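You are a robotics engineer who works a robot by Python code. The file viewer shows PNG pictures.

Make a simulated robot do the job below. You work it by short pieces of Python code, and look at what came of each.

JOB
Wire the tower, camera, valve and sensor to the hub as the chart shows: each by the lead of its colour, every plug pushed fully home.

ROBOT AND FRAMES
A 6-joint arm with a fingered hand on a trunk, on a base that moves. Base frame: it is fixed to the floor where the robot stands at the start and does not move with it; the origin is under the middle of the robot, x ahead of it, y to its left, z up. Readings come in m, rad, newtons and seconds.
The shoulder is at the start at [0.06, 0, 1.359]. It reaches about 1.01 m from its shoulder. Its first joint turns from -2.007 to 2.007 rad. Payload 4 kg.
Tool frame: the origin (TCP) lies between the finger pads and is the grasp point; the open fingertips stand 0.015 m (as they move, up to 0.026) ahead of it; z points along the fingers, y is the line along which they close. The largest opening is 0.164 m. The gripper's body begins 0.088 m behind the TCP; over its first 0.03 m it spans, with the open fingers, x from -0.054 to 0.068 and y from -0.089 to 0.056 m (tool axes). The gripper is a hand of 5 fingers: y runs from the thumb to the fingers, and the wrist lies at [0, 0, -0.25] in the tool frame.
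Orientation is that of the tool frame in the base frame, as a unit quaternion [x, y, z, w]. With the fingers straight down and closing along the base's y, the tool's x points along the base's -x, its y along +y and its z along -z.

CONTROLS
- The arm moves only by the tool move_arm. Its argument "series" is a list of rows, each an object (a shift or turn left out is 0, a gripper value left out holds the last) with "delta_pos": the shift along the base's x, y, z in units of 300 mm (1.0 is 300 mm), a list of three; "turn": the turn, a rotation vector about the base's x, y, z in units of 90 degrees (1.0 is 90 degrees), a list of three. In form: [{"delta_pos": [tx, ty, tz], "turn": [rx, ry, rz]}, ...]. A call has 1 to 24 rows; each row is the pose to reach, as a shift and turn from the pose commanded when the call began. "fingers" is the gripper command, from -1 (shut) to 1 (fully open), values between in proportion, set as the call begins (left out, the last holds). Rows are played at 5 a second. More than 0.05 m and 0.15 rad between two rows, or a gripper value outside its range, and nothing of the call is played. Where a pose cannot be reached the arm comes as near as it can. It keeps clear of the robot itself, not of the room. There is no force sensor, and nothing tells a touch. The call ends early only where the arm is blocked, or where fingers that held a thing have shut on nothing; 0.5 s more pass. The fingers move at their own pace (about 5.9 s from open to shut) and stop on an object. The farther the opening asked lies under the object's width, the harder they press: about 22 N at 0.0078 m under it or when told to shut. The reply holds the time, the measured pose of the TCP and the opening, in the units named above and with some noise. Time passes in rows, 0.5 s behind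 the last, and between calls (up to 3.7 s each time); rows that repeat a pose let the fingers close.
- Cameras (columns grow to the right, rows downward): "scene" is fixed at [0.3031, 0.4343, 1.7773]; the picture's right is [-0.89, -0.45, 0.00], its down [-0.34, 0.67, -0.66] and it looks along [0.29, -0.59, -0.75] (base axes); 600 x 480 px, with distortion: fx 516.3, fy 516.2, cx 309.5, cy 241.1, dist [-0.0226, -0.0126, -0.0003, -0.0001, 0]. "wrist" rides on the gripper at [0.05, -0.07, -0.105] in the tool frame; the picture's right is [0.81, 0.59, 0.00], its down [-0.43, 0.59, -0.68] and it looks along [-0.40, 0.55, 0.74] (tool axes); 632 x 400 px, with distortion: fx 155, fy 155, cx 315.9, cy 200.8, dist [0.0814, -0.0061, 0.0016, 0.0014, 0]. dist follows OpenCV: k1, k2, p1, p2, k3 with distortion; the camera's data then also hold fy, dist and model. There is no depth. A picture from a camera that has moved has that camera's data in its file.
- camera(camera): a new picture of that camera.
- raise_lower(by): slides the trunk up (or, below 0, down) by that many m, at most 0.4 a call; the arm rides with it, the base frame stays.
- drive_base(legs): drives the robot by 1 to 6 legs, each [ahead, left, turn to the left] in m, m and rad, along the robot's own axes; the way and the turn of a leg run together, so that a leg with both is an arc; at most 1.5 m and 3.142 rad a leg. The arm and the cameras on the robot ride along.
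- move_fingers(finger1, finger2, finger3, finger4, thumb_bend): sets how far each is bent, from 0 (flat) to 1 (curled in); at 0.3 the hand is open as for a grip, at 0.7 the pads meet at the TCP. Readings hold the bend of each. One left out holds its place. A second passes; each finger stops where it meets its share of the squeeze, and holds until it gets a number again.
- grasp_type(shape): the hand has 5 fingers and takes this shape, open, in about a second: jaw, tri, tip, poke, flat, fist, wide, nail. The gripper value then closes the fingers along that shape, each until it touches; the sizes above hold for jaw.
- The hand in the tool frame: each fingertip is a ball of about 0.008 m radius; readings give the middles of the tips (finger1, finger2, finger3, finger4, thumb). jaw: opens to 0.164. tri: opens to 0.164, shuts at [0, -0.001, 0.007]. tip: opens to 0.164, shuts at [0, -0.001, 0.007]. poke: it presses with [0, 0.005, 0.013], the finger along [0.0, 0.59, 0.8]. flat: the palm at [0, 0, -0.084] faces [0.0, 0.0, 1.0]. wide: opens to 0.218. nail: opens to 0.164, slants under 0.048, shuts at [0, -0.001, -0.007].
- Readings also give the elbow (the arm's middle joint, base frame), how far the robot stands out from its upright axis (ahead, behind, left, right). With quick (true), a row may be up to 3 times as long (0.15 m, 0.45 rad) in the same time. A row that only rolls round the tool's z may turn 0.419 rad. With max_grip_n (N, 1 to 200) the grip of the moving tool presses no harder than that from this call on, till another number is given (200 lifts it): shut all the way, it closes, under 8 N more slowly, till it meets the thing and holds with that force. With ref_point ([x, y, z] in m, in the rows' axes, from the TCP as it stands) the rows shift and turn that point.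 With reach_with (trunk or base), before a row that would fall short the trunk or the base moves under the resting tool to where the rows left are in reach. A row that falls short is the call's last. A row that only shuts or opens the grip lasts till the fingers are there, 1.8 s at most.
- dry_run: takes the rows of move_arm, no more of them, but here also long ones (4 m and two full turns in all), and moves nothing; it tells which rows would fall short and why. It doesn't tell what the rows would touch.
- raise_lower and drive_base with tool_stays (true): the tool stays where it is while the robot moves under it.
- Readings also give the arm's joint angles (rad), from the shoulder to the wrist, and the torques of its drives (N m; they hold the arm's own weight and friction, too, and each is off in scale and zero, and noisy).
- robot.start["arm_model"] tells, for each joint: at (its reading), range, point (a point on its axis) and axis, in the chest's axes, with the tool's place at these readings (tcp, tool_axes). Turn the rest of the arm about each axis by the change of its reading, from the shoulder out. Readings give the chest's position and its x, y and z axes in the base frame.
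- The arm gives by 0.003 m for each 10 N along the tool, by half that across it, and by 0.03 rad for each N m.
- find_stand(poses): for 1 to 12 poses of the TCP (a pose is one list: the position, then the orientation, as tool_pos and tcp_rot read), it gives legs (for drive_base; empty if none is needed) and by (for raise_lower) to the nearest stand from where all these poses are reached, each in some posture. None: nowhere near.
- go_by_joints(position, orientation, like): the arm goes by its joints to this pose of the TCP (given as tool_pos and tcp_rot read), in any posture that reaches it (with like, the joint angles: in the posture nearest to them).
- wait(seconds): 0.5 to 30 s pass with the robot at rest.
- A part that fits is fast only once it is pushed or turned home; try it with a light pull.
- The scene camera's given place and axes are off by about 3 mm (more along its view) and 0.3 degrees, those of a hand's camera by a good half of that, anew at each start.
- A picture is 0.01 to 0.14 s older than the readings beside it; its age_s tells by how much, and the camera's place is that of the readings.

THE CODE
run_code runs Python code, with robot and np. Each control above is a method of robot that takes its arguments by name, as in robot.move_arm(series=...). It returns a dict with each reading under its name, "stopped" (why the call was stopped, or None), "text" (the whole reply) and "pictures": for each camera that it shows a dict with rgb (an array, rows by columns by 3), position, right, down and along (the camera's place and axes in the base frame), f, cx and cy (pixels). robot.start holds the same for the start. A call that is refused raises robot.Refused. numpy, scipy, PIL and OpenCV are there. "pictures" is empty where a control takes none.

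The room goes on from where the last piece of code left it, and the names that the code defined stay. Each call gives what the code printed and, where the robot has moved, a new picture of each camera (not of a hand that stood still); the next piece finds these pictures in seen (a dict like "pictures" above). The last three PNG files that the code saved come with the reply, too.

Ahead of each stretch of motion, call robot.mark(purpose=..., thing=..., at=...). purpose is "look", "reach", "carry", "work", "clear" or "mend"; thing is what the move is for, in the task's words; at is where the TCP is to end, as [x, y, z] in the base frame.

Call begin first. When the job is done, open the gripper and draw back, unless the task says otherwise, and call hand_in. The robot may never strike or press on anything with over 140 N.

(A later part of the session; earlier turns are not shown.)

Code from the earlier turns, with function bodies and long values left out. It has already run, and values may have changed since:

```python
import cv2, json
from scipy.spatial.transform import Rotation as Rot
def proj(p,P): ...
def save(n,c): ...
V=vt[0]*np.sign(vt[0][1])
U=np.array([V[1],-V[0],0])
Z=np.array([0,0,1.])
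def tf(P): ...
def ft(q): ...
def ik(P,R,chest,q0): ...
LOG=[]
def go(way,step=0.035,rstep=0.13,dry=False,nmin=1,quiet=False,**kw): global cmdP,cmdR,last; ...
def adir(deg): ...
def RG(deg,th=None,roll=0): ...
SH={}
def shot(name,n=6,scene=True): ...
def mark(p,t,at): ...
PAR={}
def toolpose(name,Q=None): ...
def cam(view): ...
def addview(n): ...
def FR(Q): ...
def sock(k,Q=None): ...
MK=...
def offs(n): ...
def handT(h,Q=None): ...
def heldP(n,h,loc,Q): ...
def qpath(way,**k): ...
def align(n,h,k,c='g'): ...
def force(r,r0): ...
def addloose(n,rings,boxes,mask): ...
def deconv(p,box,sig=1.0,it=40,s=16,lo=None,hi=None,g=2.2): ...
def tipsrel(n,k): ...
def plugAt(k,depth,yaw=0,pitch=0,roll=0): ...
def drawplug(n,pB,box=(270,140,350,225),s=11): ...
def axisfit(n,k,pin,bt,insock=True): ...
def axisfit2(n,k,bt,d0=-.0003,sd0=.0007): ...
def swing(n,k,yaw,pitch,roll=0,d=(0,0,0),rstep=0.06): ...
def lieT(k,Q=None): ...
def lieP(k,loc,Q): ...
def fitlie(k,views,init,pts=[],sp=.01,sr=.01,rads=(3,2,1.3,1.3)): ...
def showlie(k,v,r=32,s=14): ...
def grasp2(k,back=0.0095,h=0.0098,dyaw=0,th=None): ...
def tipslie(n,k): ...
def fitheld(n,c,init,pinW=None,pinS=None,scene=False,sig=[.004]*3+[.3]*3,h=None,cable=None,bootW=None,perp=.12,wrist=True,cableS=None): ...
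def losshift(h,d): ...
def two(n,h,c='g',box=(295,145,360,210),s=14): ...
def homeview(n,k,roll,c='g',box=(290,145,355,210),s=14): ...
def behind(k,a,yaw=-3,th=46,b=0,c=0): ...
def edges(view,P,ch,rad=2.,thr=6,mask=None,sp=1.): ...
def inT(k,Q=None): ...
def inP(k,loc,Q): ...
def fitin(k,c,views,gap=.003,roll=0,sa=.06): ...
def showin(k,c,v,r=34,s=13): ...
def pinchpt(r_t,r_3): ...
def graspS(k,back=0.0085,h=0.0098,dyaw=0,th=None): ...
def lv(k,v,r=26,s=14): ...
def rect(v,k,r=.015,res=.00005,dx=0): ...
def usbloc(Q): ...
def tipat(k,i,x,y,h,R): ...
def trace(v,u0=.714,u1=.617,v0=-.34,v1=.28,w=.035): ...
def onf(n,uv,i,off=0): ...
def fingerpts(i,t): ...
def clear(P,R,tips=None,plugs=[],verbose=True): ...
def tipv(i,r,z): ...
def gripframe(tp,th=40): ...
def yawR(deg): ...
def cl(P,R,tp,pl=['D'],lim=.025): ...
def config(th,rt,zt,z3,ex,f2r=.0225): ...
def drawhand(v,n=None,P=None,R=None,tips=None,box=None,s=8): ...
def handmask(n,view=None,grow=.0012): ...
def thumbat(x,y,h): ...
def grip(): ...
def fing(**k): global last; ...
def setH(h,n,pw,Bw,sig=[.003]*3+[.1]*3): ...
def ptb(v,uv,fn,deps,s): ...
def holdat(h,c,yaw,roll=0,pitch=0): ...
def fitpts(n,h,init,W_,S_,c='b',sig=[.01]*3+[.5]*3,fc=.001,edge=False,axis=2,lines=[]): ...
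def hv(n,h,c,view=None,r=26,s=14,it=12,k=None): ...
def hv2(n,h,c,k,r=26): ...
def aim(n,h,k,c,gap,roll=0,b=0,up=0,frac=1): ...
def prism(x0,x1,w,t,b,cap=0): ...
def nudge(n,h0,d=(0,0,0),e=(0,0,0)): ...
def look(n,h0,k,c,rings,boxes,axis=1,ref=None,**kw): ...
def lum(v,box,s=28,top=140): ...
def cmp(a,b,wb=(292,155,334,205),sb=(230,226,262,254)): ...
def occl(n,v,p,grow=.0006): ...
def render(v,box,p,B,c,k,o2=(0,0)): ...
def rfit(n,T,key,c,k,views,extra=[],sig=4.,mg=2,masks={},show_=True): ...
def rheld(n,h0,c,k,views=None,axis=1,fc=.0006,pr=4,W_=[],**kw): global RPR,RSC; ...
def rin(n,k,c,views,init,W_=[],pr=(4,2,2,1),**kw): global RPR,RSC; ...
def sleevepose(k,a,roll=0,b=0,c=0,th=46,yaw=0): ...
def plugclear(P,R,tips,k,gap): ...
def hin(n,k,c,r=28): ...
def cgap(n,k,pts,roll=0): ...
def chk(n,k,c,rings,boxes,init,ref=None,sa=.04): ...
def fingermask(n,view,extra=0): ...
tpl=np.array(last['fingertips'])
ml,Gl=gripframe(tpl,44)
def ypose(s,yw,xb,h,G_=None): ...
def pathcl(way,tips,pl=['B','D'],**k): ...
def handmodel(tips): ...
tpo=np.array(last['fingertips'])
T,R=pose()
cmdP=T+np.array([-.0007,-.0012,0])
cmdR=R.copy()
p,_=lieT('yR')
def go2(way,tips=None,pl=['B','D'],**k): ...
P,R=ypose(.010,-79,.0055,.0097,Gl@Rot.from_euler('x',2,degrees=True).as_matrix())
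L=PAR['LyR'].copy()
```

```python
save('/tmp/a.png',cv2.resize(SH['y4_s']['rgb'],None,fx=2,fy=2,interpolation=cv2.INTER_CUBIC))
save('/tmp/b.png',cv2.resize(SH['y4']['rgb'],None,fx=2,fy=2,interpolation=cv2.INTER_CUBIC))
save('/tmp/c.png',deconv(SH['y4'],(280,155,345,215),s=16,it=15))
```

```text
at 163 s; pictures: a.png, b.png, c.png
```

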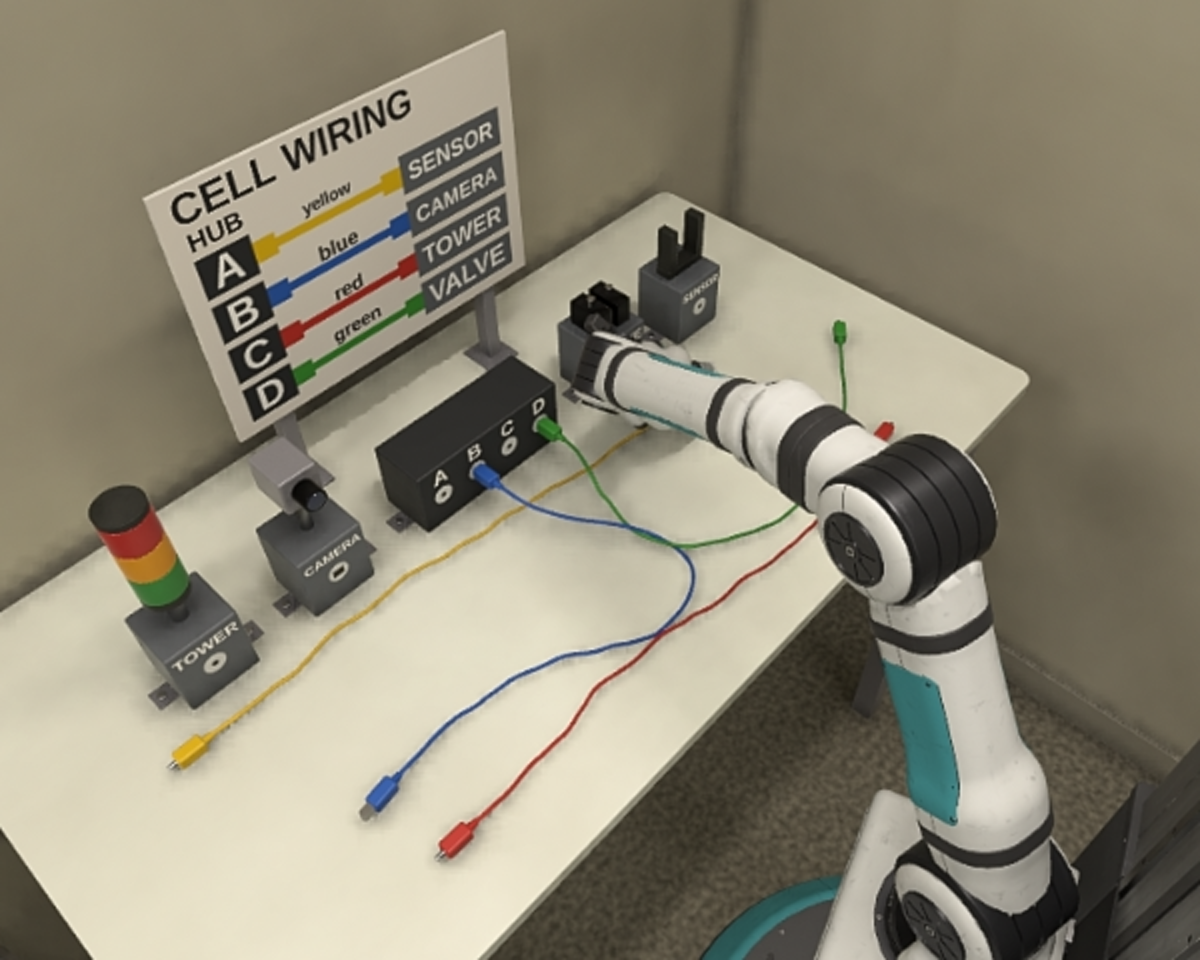

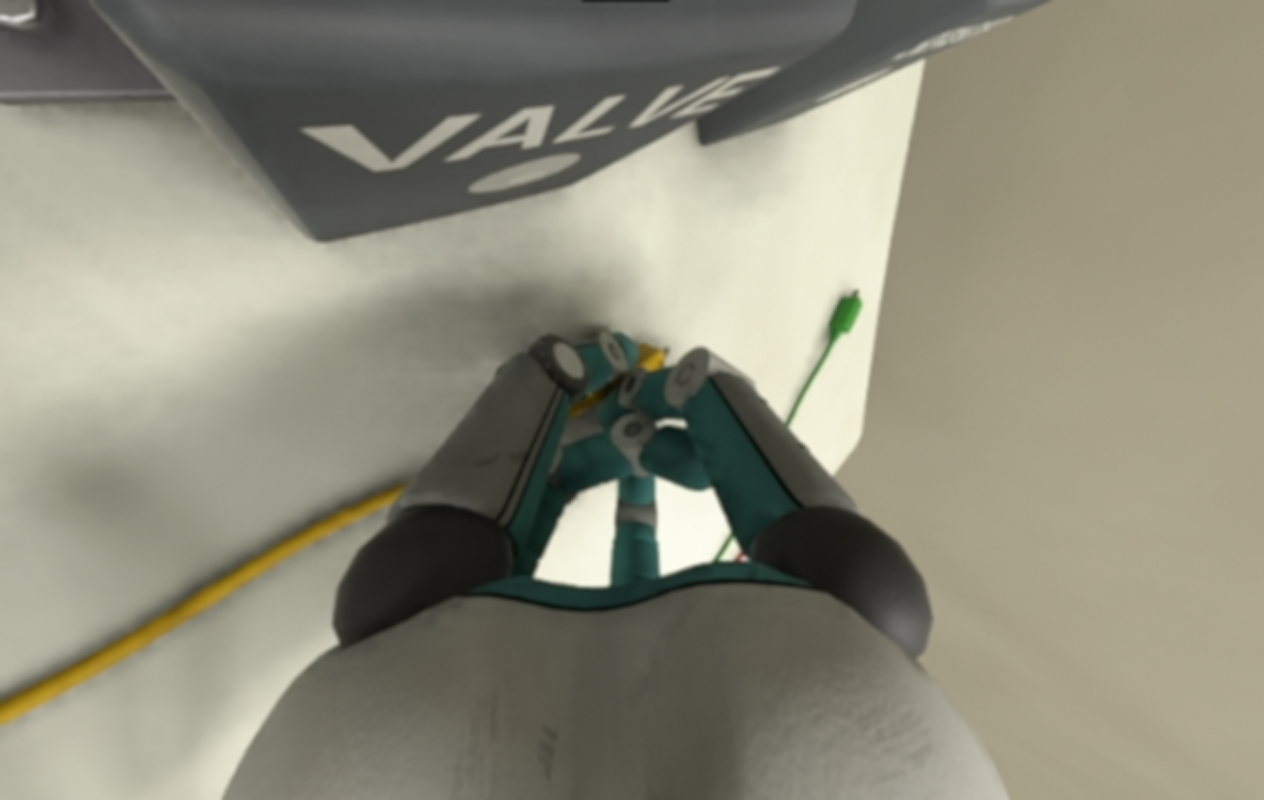

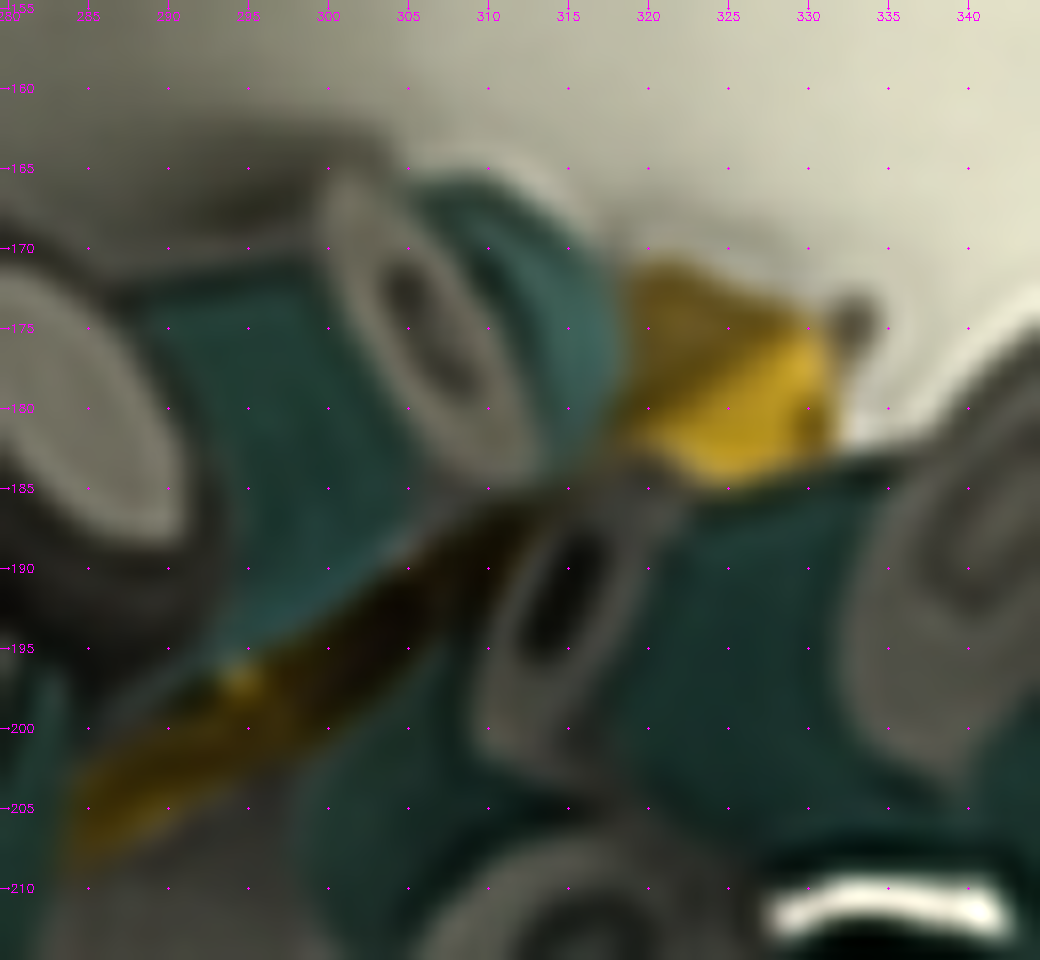

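```python
F=FR(PAR)
grip();print(tf(cmdP),last['joint angles'],last['chest position'])
T,Rm=toolpose('y4');tp=np.array(SH['y4']['r']['fingertips']);mid=T+Rm@((tp[2]+tp[4])/2);print(tf(mid))
pw=mid+.005*adir(-85);pw[2]=.8607+.0076
setH('Hy4','y4',pw,yawR(-85))
W4=[((321,171),(14.3,7,-7),.7),((331,175),(14.3,7,7),.7),((333,174.3),(22.25,0,0),.7),((296,198),(-25,0,0),1.5)]
fitpts('y4','Hy4',PAR['Hy4'].copy(),W4,[],c='y',axis=1,sig=[.005,.003,.002,.1,.1,.3])
pw=heldP('y4','Hy4',np.zeros(3),PAR);Bw=Rm@handT('Hy4')[1];print(tf(pw),Rot.from_matrix(np.stack([U,V,Z],1).T@Bw).as_euler('ZYX',degrees=True))
save('/tmp/a.png',hv('y4','Hy4','y',r=30,s=13))
```

```text
bend [0.82, 0.63, 0.64, 1.0, 0.72] f3 [-7.9 14.8 10. ] r16.8 th [  0.2 -10.2   8.4] d26.3
[ 0.74602046 -0.25132638  0.87825273] [0.522, 0.433, 0.0, 1.602, -0.902, 0.909, 2.99] [0.1052, 0.01, 0.9012]
[ 0.74279128 -0.25507513  0.87045719]
Hy4 [-2.1 -4.5  1.4] [-1.1 -2.  -8.4] sd [1.  0.9 1.3] [3.5 2.6 2.3] 
 res [[0.3, -0.2], [-0.0, -1.7], [-0.2, 1.0], [-0.3, 0.5], [0.4]]
 tips in plug f1,f2,f3,th [[-21.9, -6.3, 13.0], [10.8, -7.4, 17.0], [-2.2, -12.5, 0.8], [-7.1, 13.3, 2.6]]
[ 0.74255981 -0.25974919  0.86881558] [-90.19197464  -1.40738799   4.58260839]
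at 163 s; pictures: a.png
```

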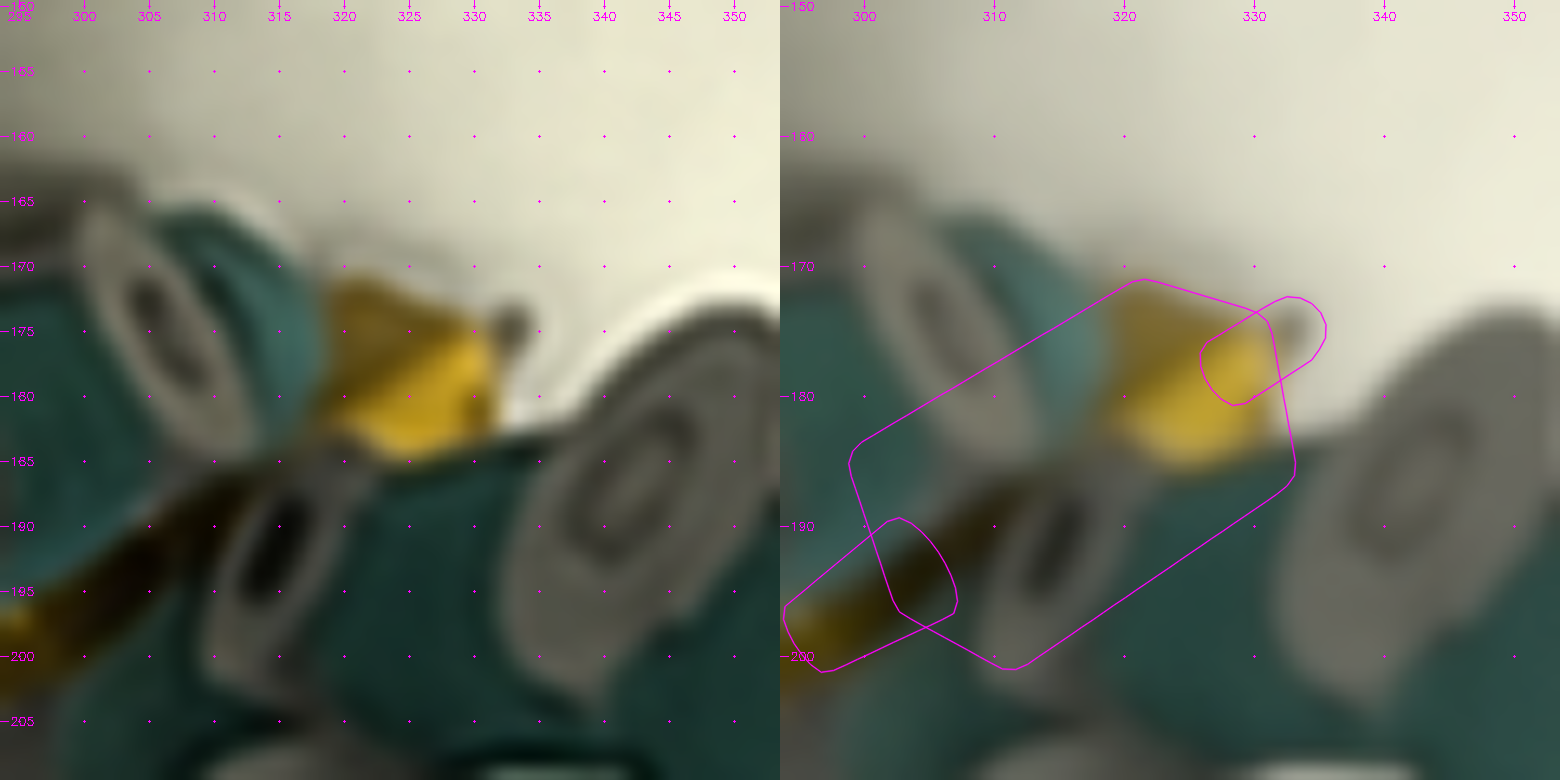

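```python
for r in LOG[-75:]:
    t=np.array(r['fingertips'])*1e3;print(r['time'],r['bend'],'f3 r%.1f z%.1f'%(np.hypot(*t[2,:2]),t[2,2]),'th',t[4].round(1),'d%.1f'%np.linalg.norm(t[2]-t[4]))
```

```text
46.2 [0.83, 0.62, 0.59, 1.0, 0.78] f3 r26.9 z11.7 th [0.3 1.5 1.3] d27.7
48.7 [0.83, 0.61, 0.59, 1.0, 0.8] f3 r27.0 z11.8 th [-0.1  2.2  2.5] d26.8
49.9 [0.82, 0.63, 0.62, 1.0, 0.62] f3 r25.2 z4.1 th [  0.5 -28.6   8.6] d49.4
51.8 [0.82, 0.63, 0.62, 1.0, 0.6] f3 r23.8 z6.4 th [  0.3 -29.    7. ] d50.3
52.6 [0.82, 0.64, 0.67, 1.0, 0.6] f3 r13.5 z7.5 th [  0.3 -29.    7. ] d40.6
53.7 [0.82, 0.64, 0.68, 1.0, 0.6] f3 r11.0 z7.3 th [  0.3 -29.    7. ] d38.6
55.0 [0.82, 0.64, 0.69, 1.0, 0.65] f3 r10.6 z5.7 th [ -0.1 -21.7   8.3] d31.2
56.7 [0.82, 0.64, 0.69, 1.0, 0.7] f3 r10.7 z7.0 th [ -0.2 -21.4  10.2] d30.9
58.0 [0.83, 0.64, 0.68, 1.0, 0.7] f3 r11.4 z6.9 th [  0.2 -20.5  11.3] d29.3
59.1 [0.82, 0.64, 0.6, 1.0, 0.77] f3 r22.6 z12.5 th [ 0.3 -1.5  2.9] d25.9
61.3 [0.82, 0.64, 0.6, 1.0, 0.77] f3 r24.2 z12.8 th [ 0.3 -1.5  2.9] d27.5
63.3 [0.83, 0.64, 0.6, 1.0, 0.77] f3 r24.7 z13.3 th [0.1 0.  2.4] d27.1
64.5 [0.83, 0.64, 0.6, 1.0, 0.77] f3 r24.2 z13.2 th [ 0.4 -0.8  2.9] d27.1
66.0 [0.83, 0.64, 0.6, 1.0, 0.77] f3 r24.2 z13.2 th [ 0.4 -0.8  2.9] d27.1
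67.4 [0.83, 0.64, 0.6, 1.0, 0.77] f3 r24.2 z13.2 th [ 0.4 -0.8  2.9] d27.1
68.6 [0.83, 0.64, 0.6, 1.0, 0.77] f3 r24.2 z13.2 th [ 0.4 -0.8  2.9] d27.1
69.8 [0.83, 0.64, 0.59, 1.0, 0.77] f3 r24.7 z13.7 th [-0.4  0.5  2.9] d26.4
70.7 [0.83, 0.64, 0.58, 1.0, 0.77] f3 r26.2 z14.3 th [-0.2 -0.5  1.8] d29.2
71.3 [0.83, 0.64, 0.59, 1.0, 0.77] f3 r25.1 z14.5 th [-0.2 -0.5  1.8] d28.4
72.6 [0.82, 0.64, 0.52, 1.0, 0.63] f3 r42.0 z12.0 th [  0.3 -22.3   6.6] d61.7
73.7 [0.82, 0.64, 0.56, 1.0, 0.63] f3 r37.3 z7.4 th [  0.3 -22.3   6.6] d57.0
74.9 [0.82, 0.61, 0.65, 1.0, 0.67] f3 r16.7 z8.3 th [  0.  -13.9   5.7] d29.2
76.6 [0.82, 0.61, 0.65, 1.0, 0.67] f3 r17.5 z7.5 th [ -0.5 -10.5   4.3] d26.8
77.5 [0.82, 0.61, 0.67, 1.0, 0.7] f3 r13.7 z7.7 th [ -0.3 -15.6   7.8] d27.1
78.8 [0.82, 0.61, 0.7, 1.0, 0.69] f3 r8.8 z6.4 th [  0.  -10.9   3.6] d19.3
79.7 [0.82, 0.61, 0.7, 1.0, 0.7] f3 r9.9 z5.9 th [ 0.  -9.5  0.2] d20.2
81.4 [0.84, 0.61, 0.68, 1.0, 0.7] f3 r12.2 z6.4 th [ 0.5 -2.1 -3.1] d16.8
82.8 [0.83, 0.61, 0.71, 1.0, 0.67] f3 r8.0 z5.2 th [ 0.5 -4.8 -4.3] d15.9
84.7 [0.82, 0.61, 0.69, 1.0, 0.69] f3 r10.8 z7.0 th [ 0.2 -5.8 -2.3] d18.5
86.0 [0.82, 0.6, 0.61, 1.0, 0.68] f3 r25.7 z7.1 th [ 0.7 -6.8  2.2] d32.1
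86.9 [0.83, 0.6, 0.61, 1.0, 0.76] f3 r25.7 z7.1 th [0.1 0.6 0.5] d26.1
87.9 [0.83, 0.6, 0.61, 1.0, 0.78] f3 r25.7 z7.1 th [ 0.2  2.  -1.2] d25.6
89.7 [0.84, 0.6, 0.61, 1.0, 0.77] f3 r25.7 z7.1 th [ 0.2  2.5 -2.1] d25.5
90.8 [0.84, 0.6, 0.61, 1.0, 0.79] f3 r25.7 z7.1 th [ 0.2  2.5 -2.1] d25.5
91.9 [0.82, 0.6, 0.61, 1.0, 0.63] f3 r25.7 z7.1 th [ -0.5 -22.6   6.3] d45.7
93.0 [0.82, 0.6, 0.61, 1.0, 0.62] f3 r25.7 z7.1 th [  0.4 -23.8   6.4] d47.1
93.6 [0.82, 0.6, 0.61, 1.0, 0.62] f3 r25.7 z7.1 th [  0.4 -23.8   6.4] d47.1
94.9 [0.82, 0.6, 0.68, 1.0, 0.68] f3 r10.3 z6.9 th [  0.5 -12.5   7.4] d21.9
96.2 [0.82, 0.6, 0.69, 1.0, 0.75] f3 r10.7 z7.0 th [ 0.1 -5.6  6.2] d16.1
97.9 [0.83, 0.6, 0.69, 1.0, 0.7] f3 r10.1 z7.0 th [ -0.5 -11.2   6.1] d19.8
99.2 [0.82, 0.6, 0.69, 1.0, 0.7] f3 r11.0 z6.9 th [  0.  -11.8   7.2] d20.9
100.7 [0.82, 0.6, 0.69, 1.0, 0.7] f3 r10.0 z7.3 th [ 0.3 -9.   6. ] d18.5
102.0 [0.82, 0.63, 0.62, 1.0, 0.61] f3 r25.3 z6.5 th [ -0.3 -25.5   5.7] d48.4
106.2 [0.82, 0.63, 0.62, 1.0, 0.61] f3 r24.4 z5.6 th [  0.2 -25.6   7.1] d47.8
109.0 [0.82, 0.63, 0.62, 1.0, 0.61] f3 r24.6 z7.3 th [  0.2 -25.6   7.1] d47.9
111.5 [0.82, 0.63, 0.62, 1.0, 0.62] f3 r24.6 z7.3 th [  0.2 -25.6   7.1] d47.9
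113.0 [0.82, 0.63, 0.62, 1.0, 0.61] f3 r24.6 z7.3 th [  0.2 -26.9   7.3] d49.1
114.0 [0.83, 0.62, 0.57, 1.0, 0.72] f3 r34.9 z7.0 th [-0.3 -3.   2.9] d37.4
115.8 [0.83, 0.62, 0.57, 1.0, 0.72] f3 r34.9 z7.0 th [-0.3 -3.   2.9] d37.4
117.1 [0.82, 0.62, 0.59, 1.0, 0.73] f3 r25.3 z11.0 th [-0.4 -2.6  3.2] d28.3
120.4 [0.83, 0.62, 0.58, 1.0, 0.77] f3 r27.3 z13.3 th [-0.3  1.   0. ] d29.5
123.6 [0.83, 0.62, 0.59, 1.0, 0.74] f3 r26.4 z13.2 th [ 0.2 -1.1  0.4] d30.2
125.9 [0.83, 0.62, 0.6, 1.0, 0.7] f3 r24.4 z11.7 th [ 0.1 -3.5 -0.2] d29.9
127.0 [0.83, 0.62, 0.6, 1.0, 0.72] f3 r25.1 z12.3 th [ 0.1 -3.5 -0.2] d30.6
128.1 [0.82, 0.62, 0.6, 1.0, 0.7] f3 r23.9 z12.1 th [-0.2 -6.6  1.9] d31.0
129.0 [0.82, 0.62, 0.59, 1.0, 0.77] f3 r26.8 z12.7 th [0.7 0.1 2.1] d29.1
130.4 [0.83, 0.62, 0.58, 1.0, 0.78] f3 r28.2 z13.1 th [ 0.1  2.2 -0.5] d29.8
131.5 [0.83, 0.62, 0.58, 1.0, 0.78] f3 r27.9 z12.0 th [ 0.6  1.2 -0.2] d29.9
133.0 [0.83, 0.62, 0.58, 1.0, 0.77] f3 r28.9 z12.8 th [ 0.   1.9 -0.7] d30.5
134.5 [0.84, 0.62, 0.58, 1.0, 0.78] f3 r28.9 z12.8 th [ 0.1  3.  -2. ] d30.4
135.6 [0.84, 0.62, 0.58, 1.0, 0.78] f3 r28.9 z12.8 th [ 0.5  2.7 -1.8] d30.7
136.3 [0.84, 0.62, 0.58, 1.0, 0.76] f3 r27.6 z12.9 th [ 0.2  1.3 -1.4] d30.3
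137.7 [0.82, 0.62, 0.55, 1.0, 0.64] f3 r37.2 z9.5 th [ -0.2 -17.7   4.9] d52.7
139.8 [0.82, 0.62, 0.58, 1.0, 0.64] f3 r32.0 z7.2 th [ -0.4 -19.4   5.5] d49.0
147.6 [0.82, 0.62, 0.58, 1.0, 0.64] f3 r32.0 z7.2 th [ -0.4 -19.4   5.5] d49.0
148.9 [0.82, 0.62, 0.66, 1.0, 0.68] f3 r14.5 z9.2 th [  0.5 -12.2   6.3] d25.7
149.9 [0.82, 0.62, 0.69, 1.0, 0.72] f3 r9.3 z6.8 th [ 0.3 -8.4  6.9] d16.9
151.6 [0.82, 0.62, 0.7, 1.0, 0.7] f3 r9.6 z6.6 th [  0.  -11.4   6.7] d19.2
152.5 [0.83, 0.62, 0.68, 1.0, 0.74] f3 r11.6 z6.4 th [-0.4 -5.8  5.3] d16.7
154.6 [0.82, 0.62, 0.69, 1.0, 0.71] f3 r9.9 z6.5 th [-0.2 -6.8  5.7] d16.0
156.1 [0.82, 0.63, 0.69, 1.0, 0.6] f3 r10.0 z6.5 th [  0.1 -27.1   4.4] d35.5
159.3 [0.82, 0.63, 0.69, 1.0, 0.6] f3 r10.0 z6.5 th [  0.  -28.4   6.3] d36.7
161.1 [0.82, 0.63, 0.69, 1.0, 0.6] f3 r10.0 z6.5 th [  0.  -28.4   6.3] d36.7
162.1 [0.82, 0.63, 0.69, 1.0, 0.6] f3 r10.0 z6.5 th [  0.  -28.4   6.3] d36.7
163.4 [0.82, 0.63, 0.64, 1.0, 0.72] f3 r16.8 z10.0 th [  0.2 -10.2   8.4] d26.3
at 163 s; pictures: none, as the robot has not moved
```

```python
tp=np.array(last['fingertips'])
a_,B_=handT('Hy4')
def atc(h,c,R): return np.array(c)-R@handT(h)[0],R
w1=(cmdP+[0,0,.010]-.002*U,RG(-78,np.radians(44),np.radians(5)),.008)
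w2=atc('Hy4',ft([.728,-.315,.8607+.0076+.016]),RG(-45,np.radians(44),0))
way=[w1,w2+(.02,)]
pathcl(way,tp,['B','D'],step=.02,rstep=.09)
print(cl(cmdP,cmdR,tp,['B','D']))
```

```text
{'table': (3.6, 'f3', 0), 'valvetop': (10.8, 'cam', 0)}
8 rows min [ 0.53  0.27  0.    1.61 -0.89  0.39  2.  ] max [ 0.77  0.42  0.    1.79 -0.56  0.89  2.94] maxstep 0.23 err 0.0
{'table': (-2.7, 'f3'), 'valvetop': (6.6, 'cam')}
at 163 s; pictures: none, as the robot has not moved
```

```python
mark('carry','yellow lead plug to the sensor',sock('sensor')-.045*F[:,0])
go2(way,step=.02,rstep=.09);grip()
fing(thumb_bend=.785)
shot('y5');addloose('y5',['sensor'],['sensor','valve'],handmask('y5')|MK['g39'])
print(PAR['Ty5']*1e3)
save('/tmp/a.png',np.vstack([hv('y5','Hy4','y',r=28,s=13),hv('y5','Hy4','y','y5_s',r=28,s=13)]))
```

```text
8 rows min [ 0.53  0.27  0.    1.61 -0.89  0.39  2.  ] max [ 0.77  0.42  0.    1.79 -0.56  0.89  2.94] maxstep 0.23 err 0.0
 rows 8 err mm uvz [-1.7 -0.1  0.8] mrad [-1.3  8.1  2.8]
bend [0.82, 0.63, 0.61, 1.0, 0.74] f3 [-12.4  20.4  11.5] r23.9 th [ 0.  -4.2  5.8] d28.1
t 166.4 None bend [0.82, 0.63, 0.6, 1.0, 0.74] f3 [-13.   21.3  11.6] r25.0 th [ 0.  -4.2  5.8] d29.2
[ 0.11231904 -0.76762656  0.24882225 -0.08171019 -0.35818074  0.02796854]
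at 166 s; pictures: scene, wrist, a.png
```

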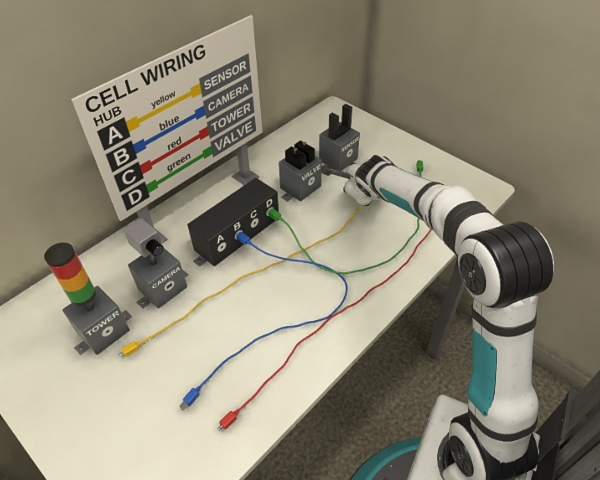

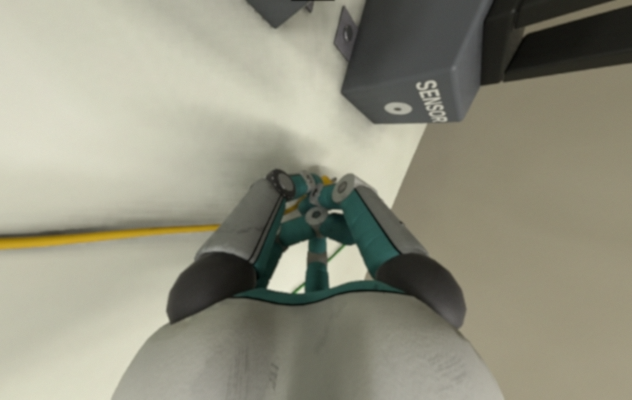

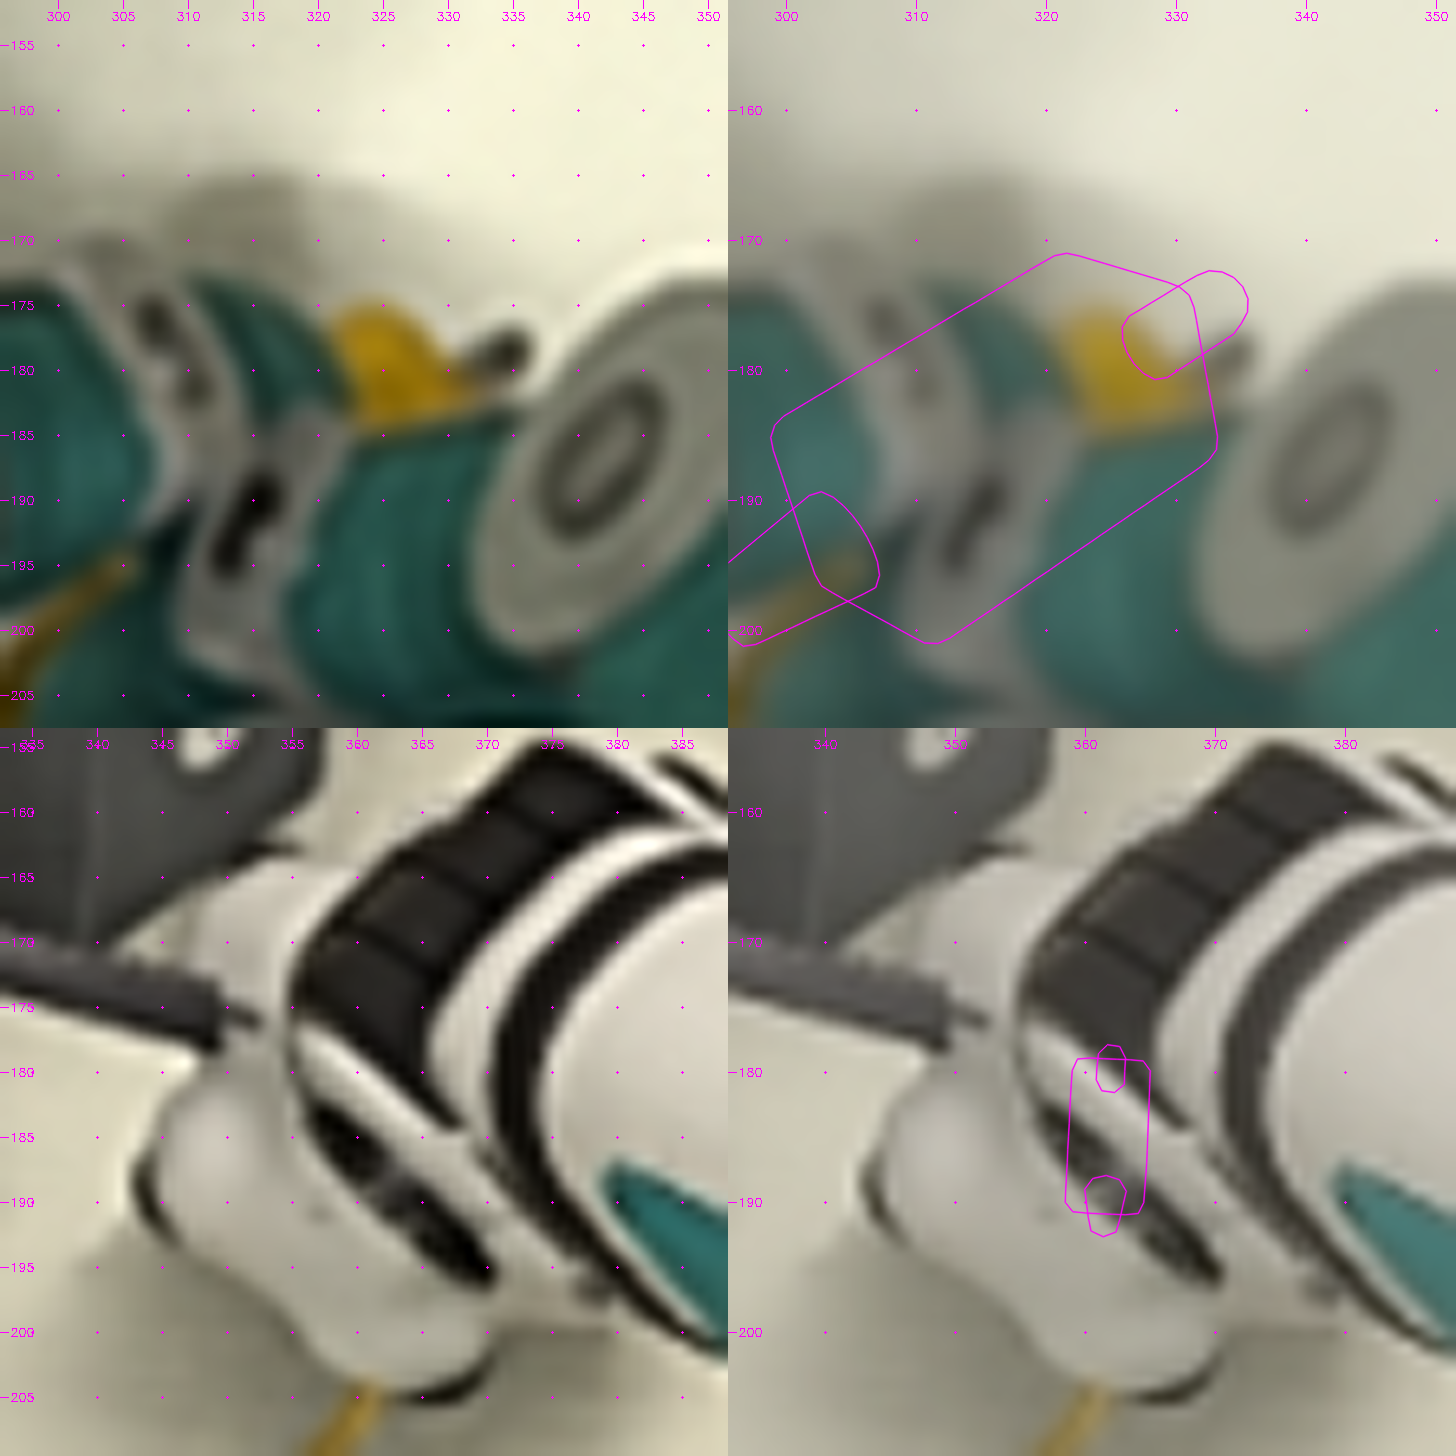

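```python
save('/tmp/c.png',deconv(SH['y5'],(275,160,345,220),s=15,it=15,hi=200))
W5=[((324.3,175.8),(14.3,7,-7),.7),((334.3,178.8),(22.25,0,0),.6)]
fitpts('y5','Hy5',PAR['Hy4']+[0,-.006,0,.2,0,0],W5,[],c='y',axis=1,sig=[.004,.004,.004,.2,.15,.15],lines=[('y5',(292,206),1.)])
save('/tmp/a.png',hv('y5','Hy5','y',r=34,s=11))
```

```text
Hy5 [ -0.8 -10.9   0.5] [ 6.6 -2.3 -9.2] sd [2.2 1.2 1.4] [8.2 5.1 3.6] 
 res [[-0.6, -1.6], [0.4, 0.9], [0.2], [-0.0]]
 tips in plug f1,f2,f3,th [[-24.4, 2.7, 13.7], [8.7, 1.3, 18.1], [-4.1, -14.2, 0.6], [-9.1, 14.2, 4.8]]
at 166 s; pictures: c.png, a.png
```

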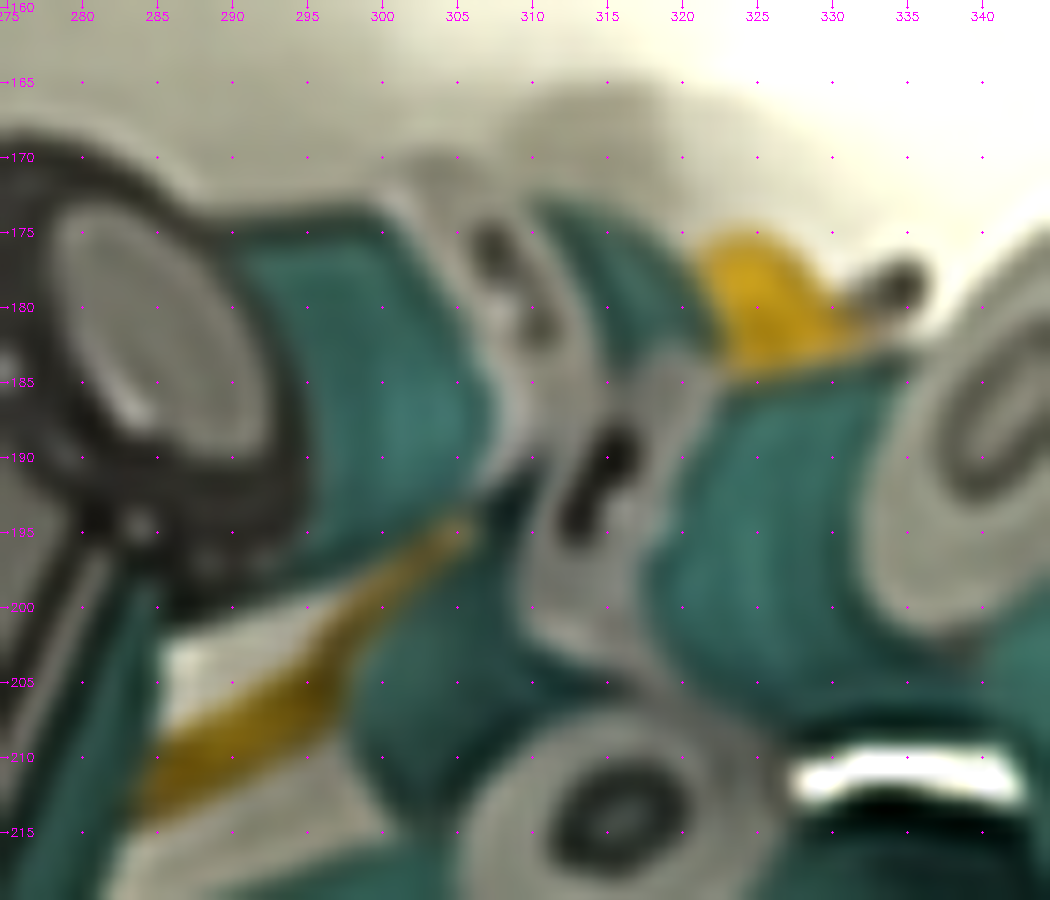

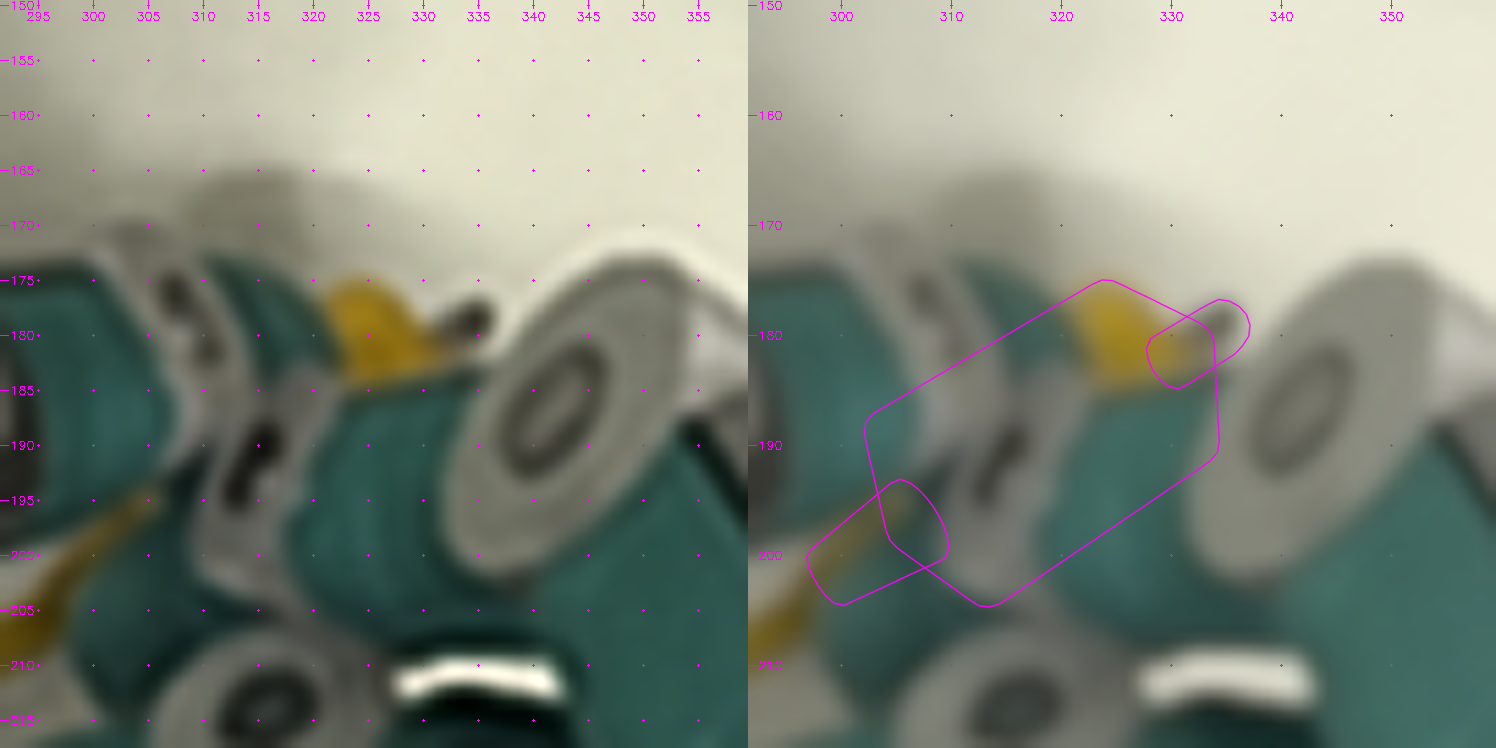

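```python
W5=[((324.3,176),(14.3,7,-7),.5),((334.3,178.8),(22.25,0,0),.5),((329.5,180.5),(14.8,7.4,0),1.)]
fitpts('y5','Hy5',PAR['Hy4']+[0,-.006,0,.35,0,0],W5,[],c='y',axis=1,sig=[.004,.004,.004,.2,.15,.15],lines=[('y5',(292,207),1.)])
save('/tmp/a.png',hv('y5','Hy5','y',r=34,s=11))
tp=np.array(last['fingertips']);ro=np.degrees(PAR['Hy5'][3])+15
P3,R3=aim('y5','Hy5','sensor','y',.012,ro)
P2,R2=holdat('Hy5',sock('sensor')+F@[-.068,.008,-.004],-12,ro-4)
way=[(P2,R2),(P3,R3,.012)]
pathcl(way,tp,['B','D'],step=.02,rstep=.09)
x,y=proj(cam('y5_s'),sock('sensor'))[0].astype(int)
save('/tmp/b.png',drawhand('y5_s',None,P3,R3,tp,(x-50,y-70,x+70,y+40),8))
```

```text
Hy5 [-4.9 -9.8  2. ] [30.1 -9.4 -3. ] sd [1.  0.8 0.8] [6.6 3.9 3.2] 
 res [[0.1, -1.5], [-0.1, 2.4], [-0.2, -0.8], [0.5], [0.2]]
 tips in plug f1,f2,f3,th [[-18.4, 9.9, 11.1], [14.7, 5.2, 14.0], [-1.8, -13.9, 5.1], [-2.9, 14.3, -2.4]]
{'table': (13.9, 'f3', 0), 'sensor': (9.2, 'f2', 10)}
11 rows min [ 0.8   0.27  0.    0.92 -0.38  0.38  0.35] max [1.07 0.78 0.   1.77 0.66 1.24 1.78] maxstep 0.37 err 0.0
at 166 s; pictures: a.png, b.png
```

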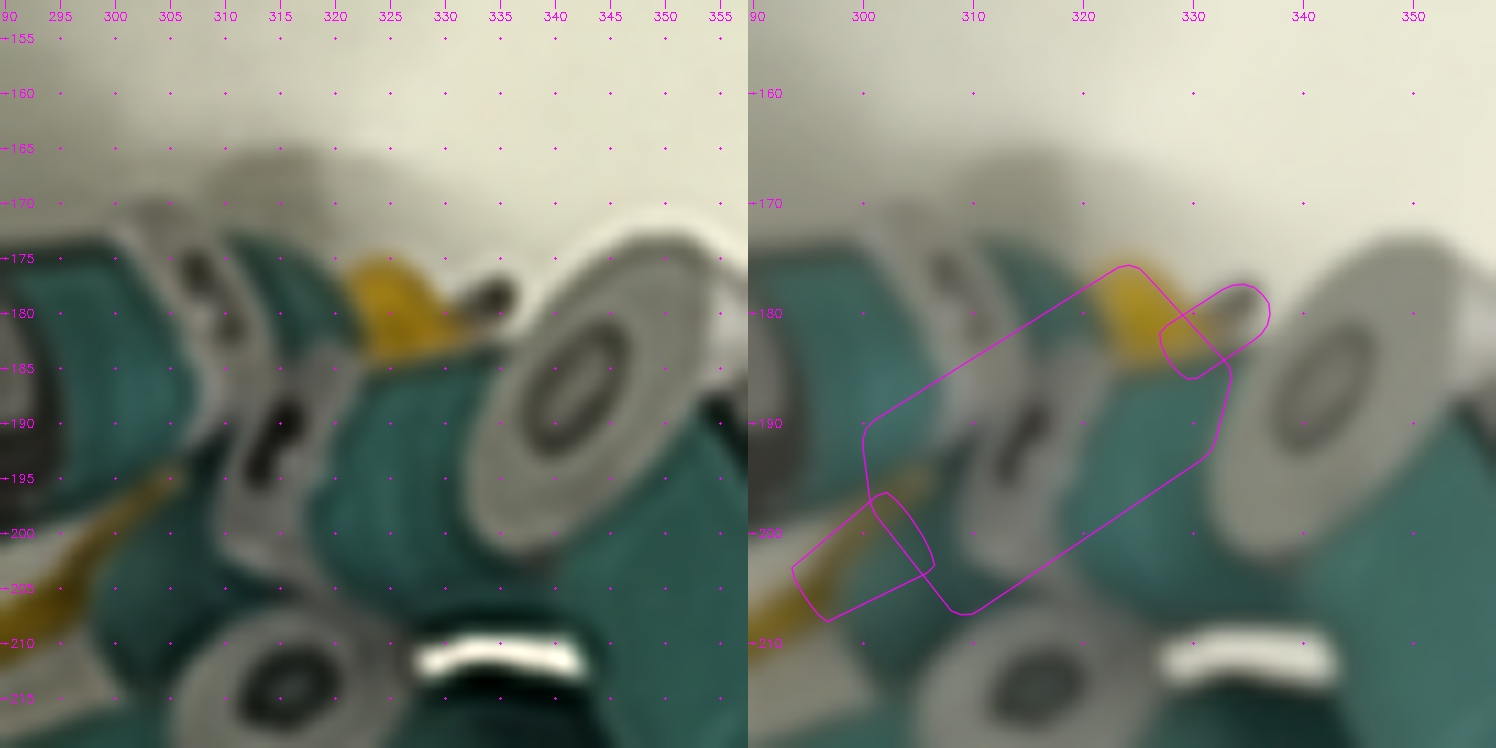

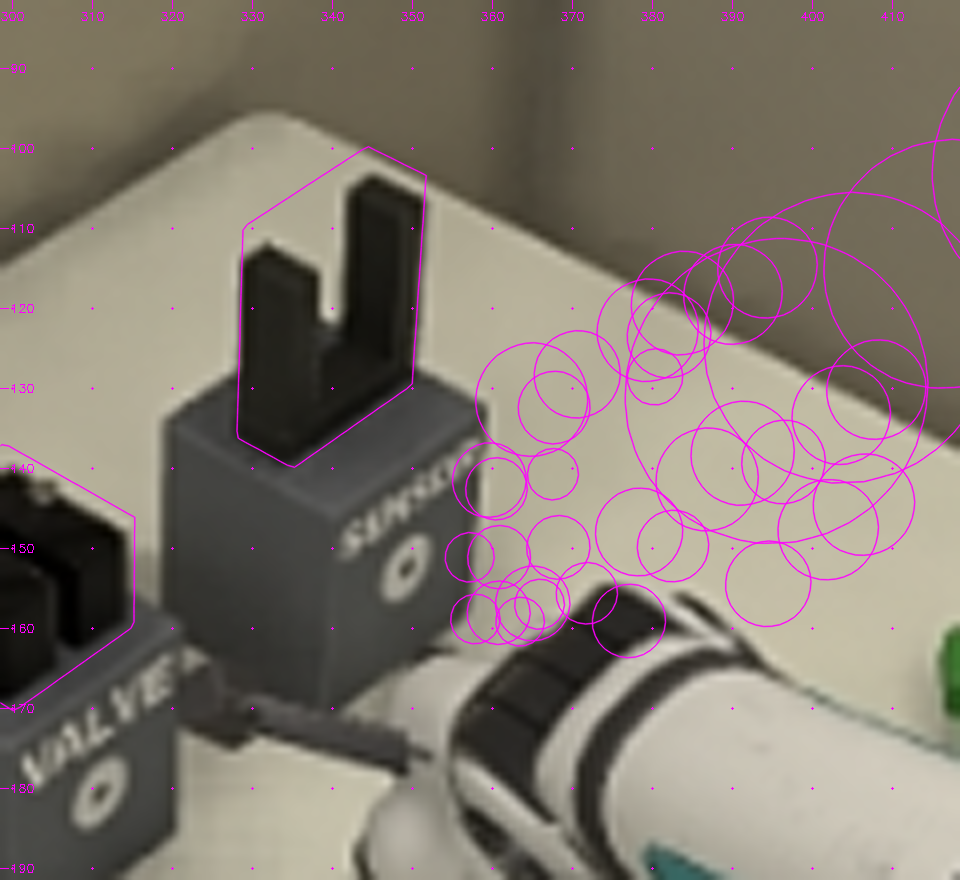

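```python
PAR['Hy5']=np.r_[-.0025,-.0103,.001,np.radians([20,-4,-6])]
ro=35
P3,R3=aim('y5','Hy5','sensor','y',.012,ro)
P2,R2=holdat('Hy5',sock('sensor')+F@[-.068,.008,-.004],-14,ro-4)
go2([(P2,R2),(P3,R3,.010)],step=.018,rstep=.075);grip()
shot('y6');addloose('y6',['sensor'],['sensor','valve'],handmask('y6')|MK['g39'])
align('y6','Hy5','sensor','y')
hv2('y6','Hy5','y','sensor')
```

```text
13 rows min [ 0.79  0.27  0.    1.03 -0.42  0.36  0.21] max [1.1  0.74 0.   1.78 0.78 1.19 1.83] maxstep 0.32 err 0.0
 rows 13 err mm uvz [-1.2 -0.7  1.1] mrad [ 0.3  4.  -0.7]
bend [0.82, 0.63, 0.6, 1.0, 0.74] f3 [-13.1  19.6  11.9] r23.6 th [-0.6 -4.3  4.3] d28.0
tip - socket (in, left, up) mm [-11.42  -0.22  -0.77] yaw,pitch,roll [-0.2  0.3 35.4] T [ 0.6 -0.3 -0.6  2.  -0.2 -1.2]
at 169 s; pictures: scene, wrist, a.png
```

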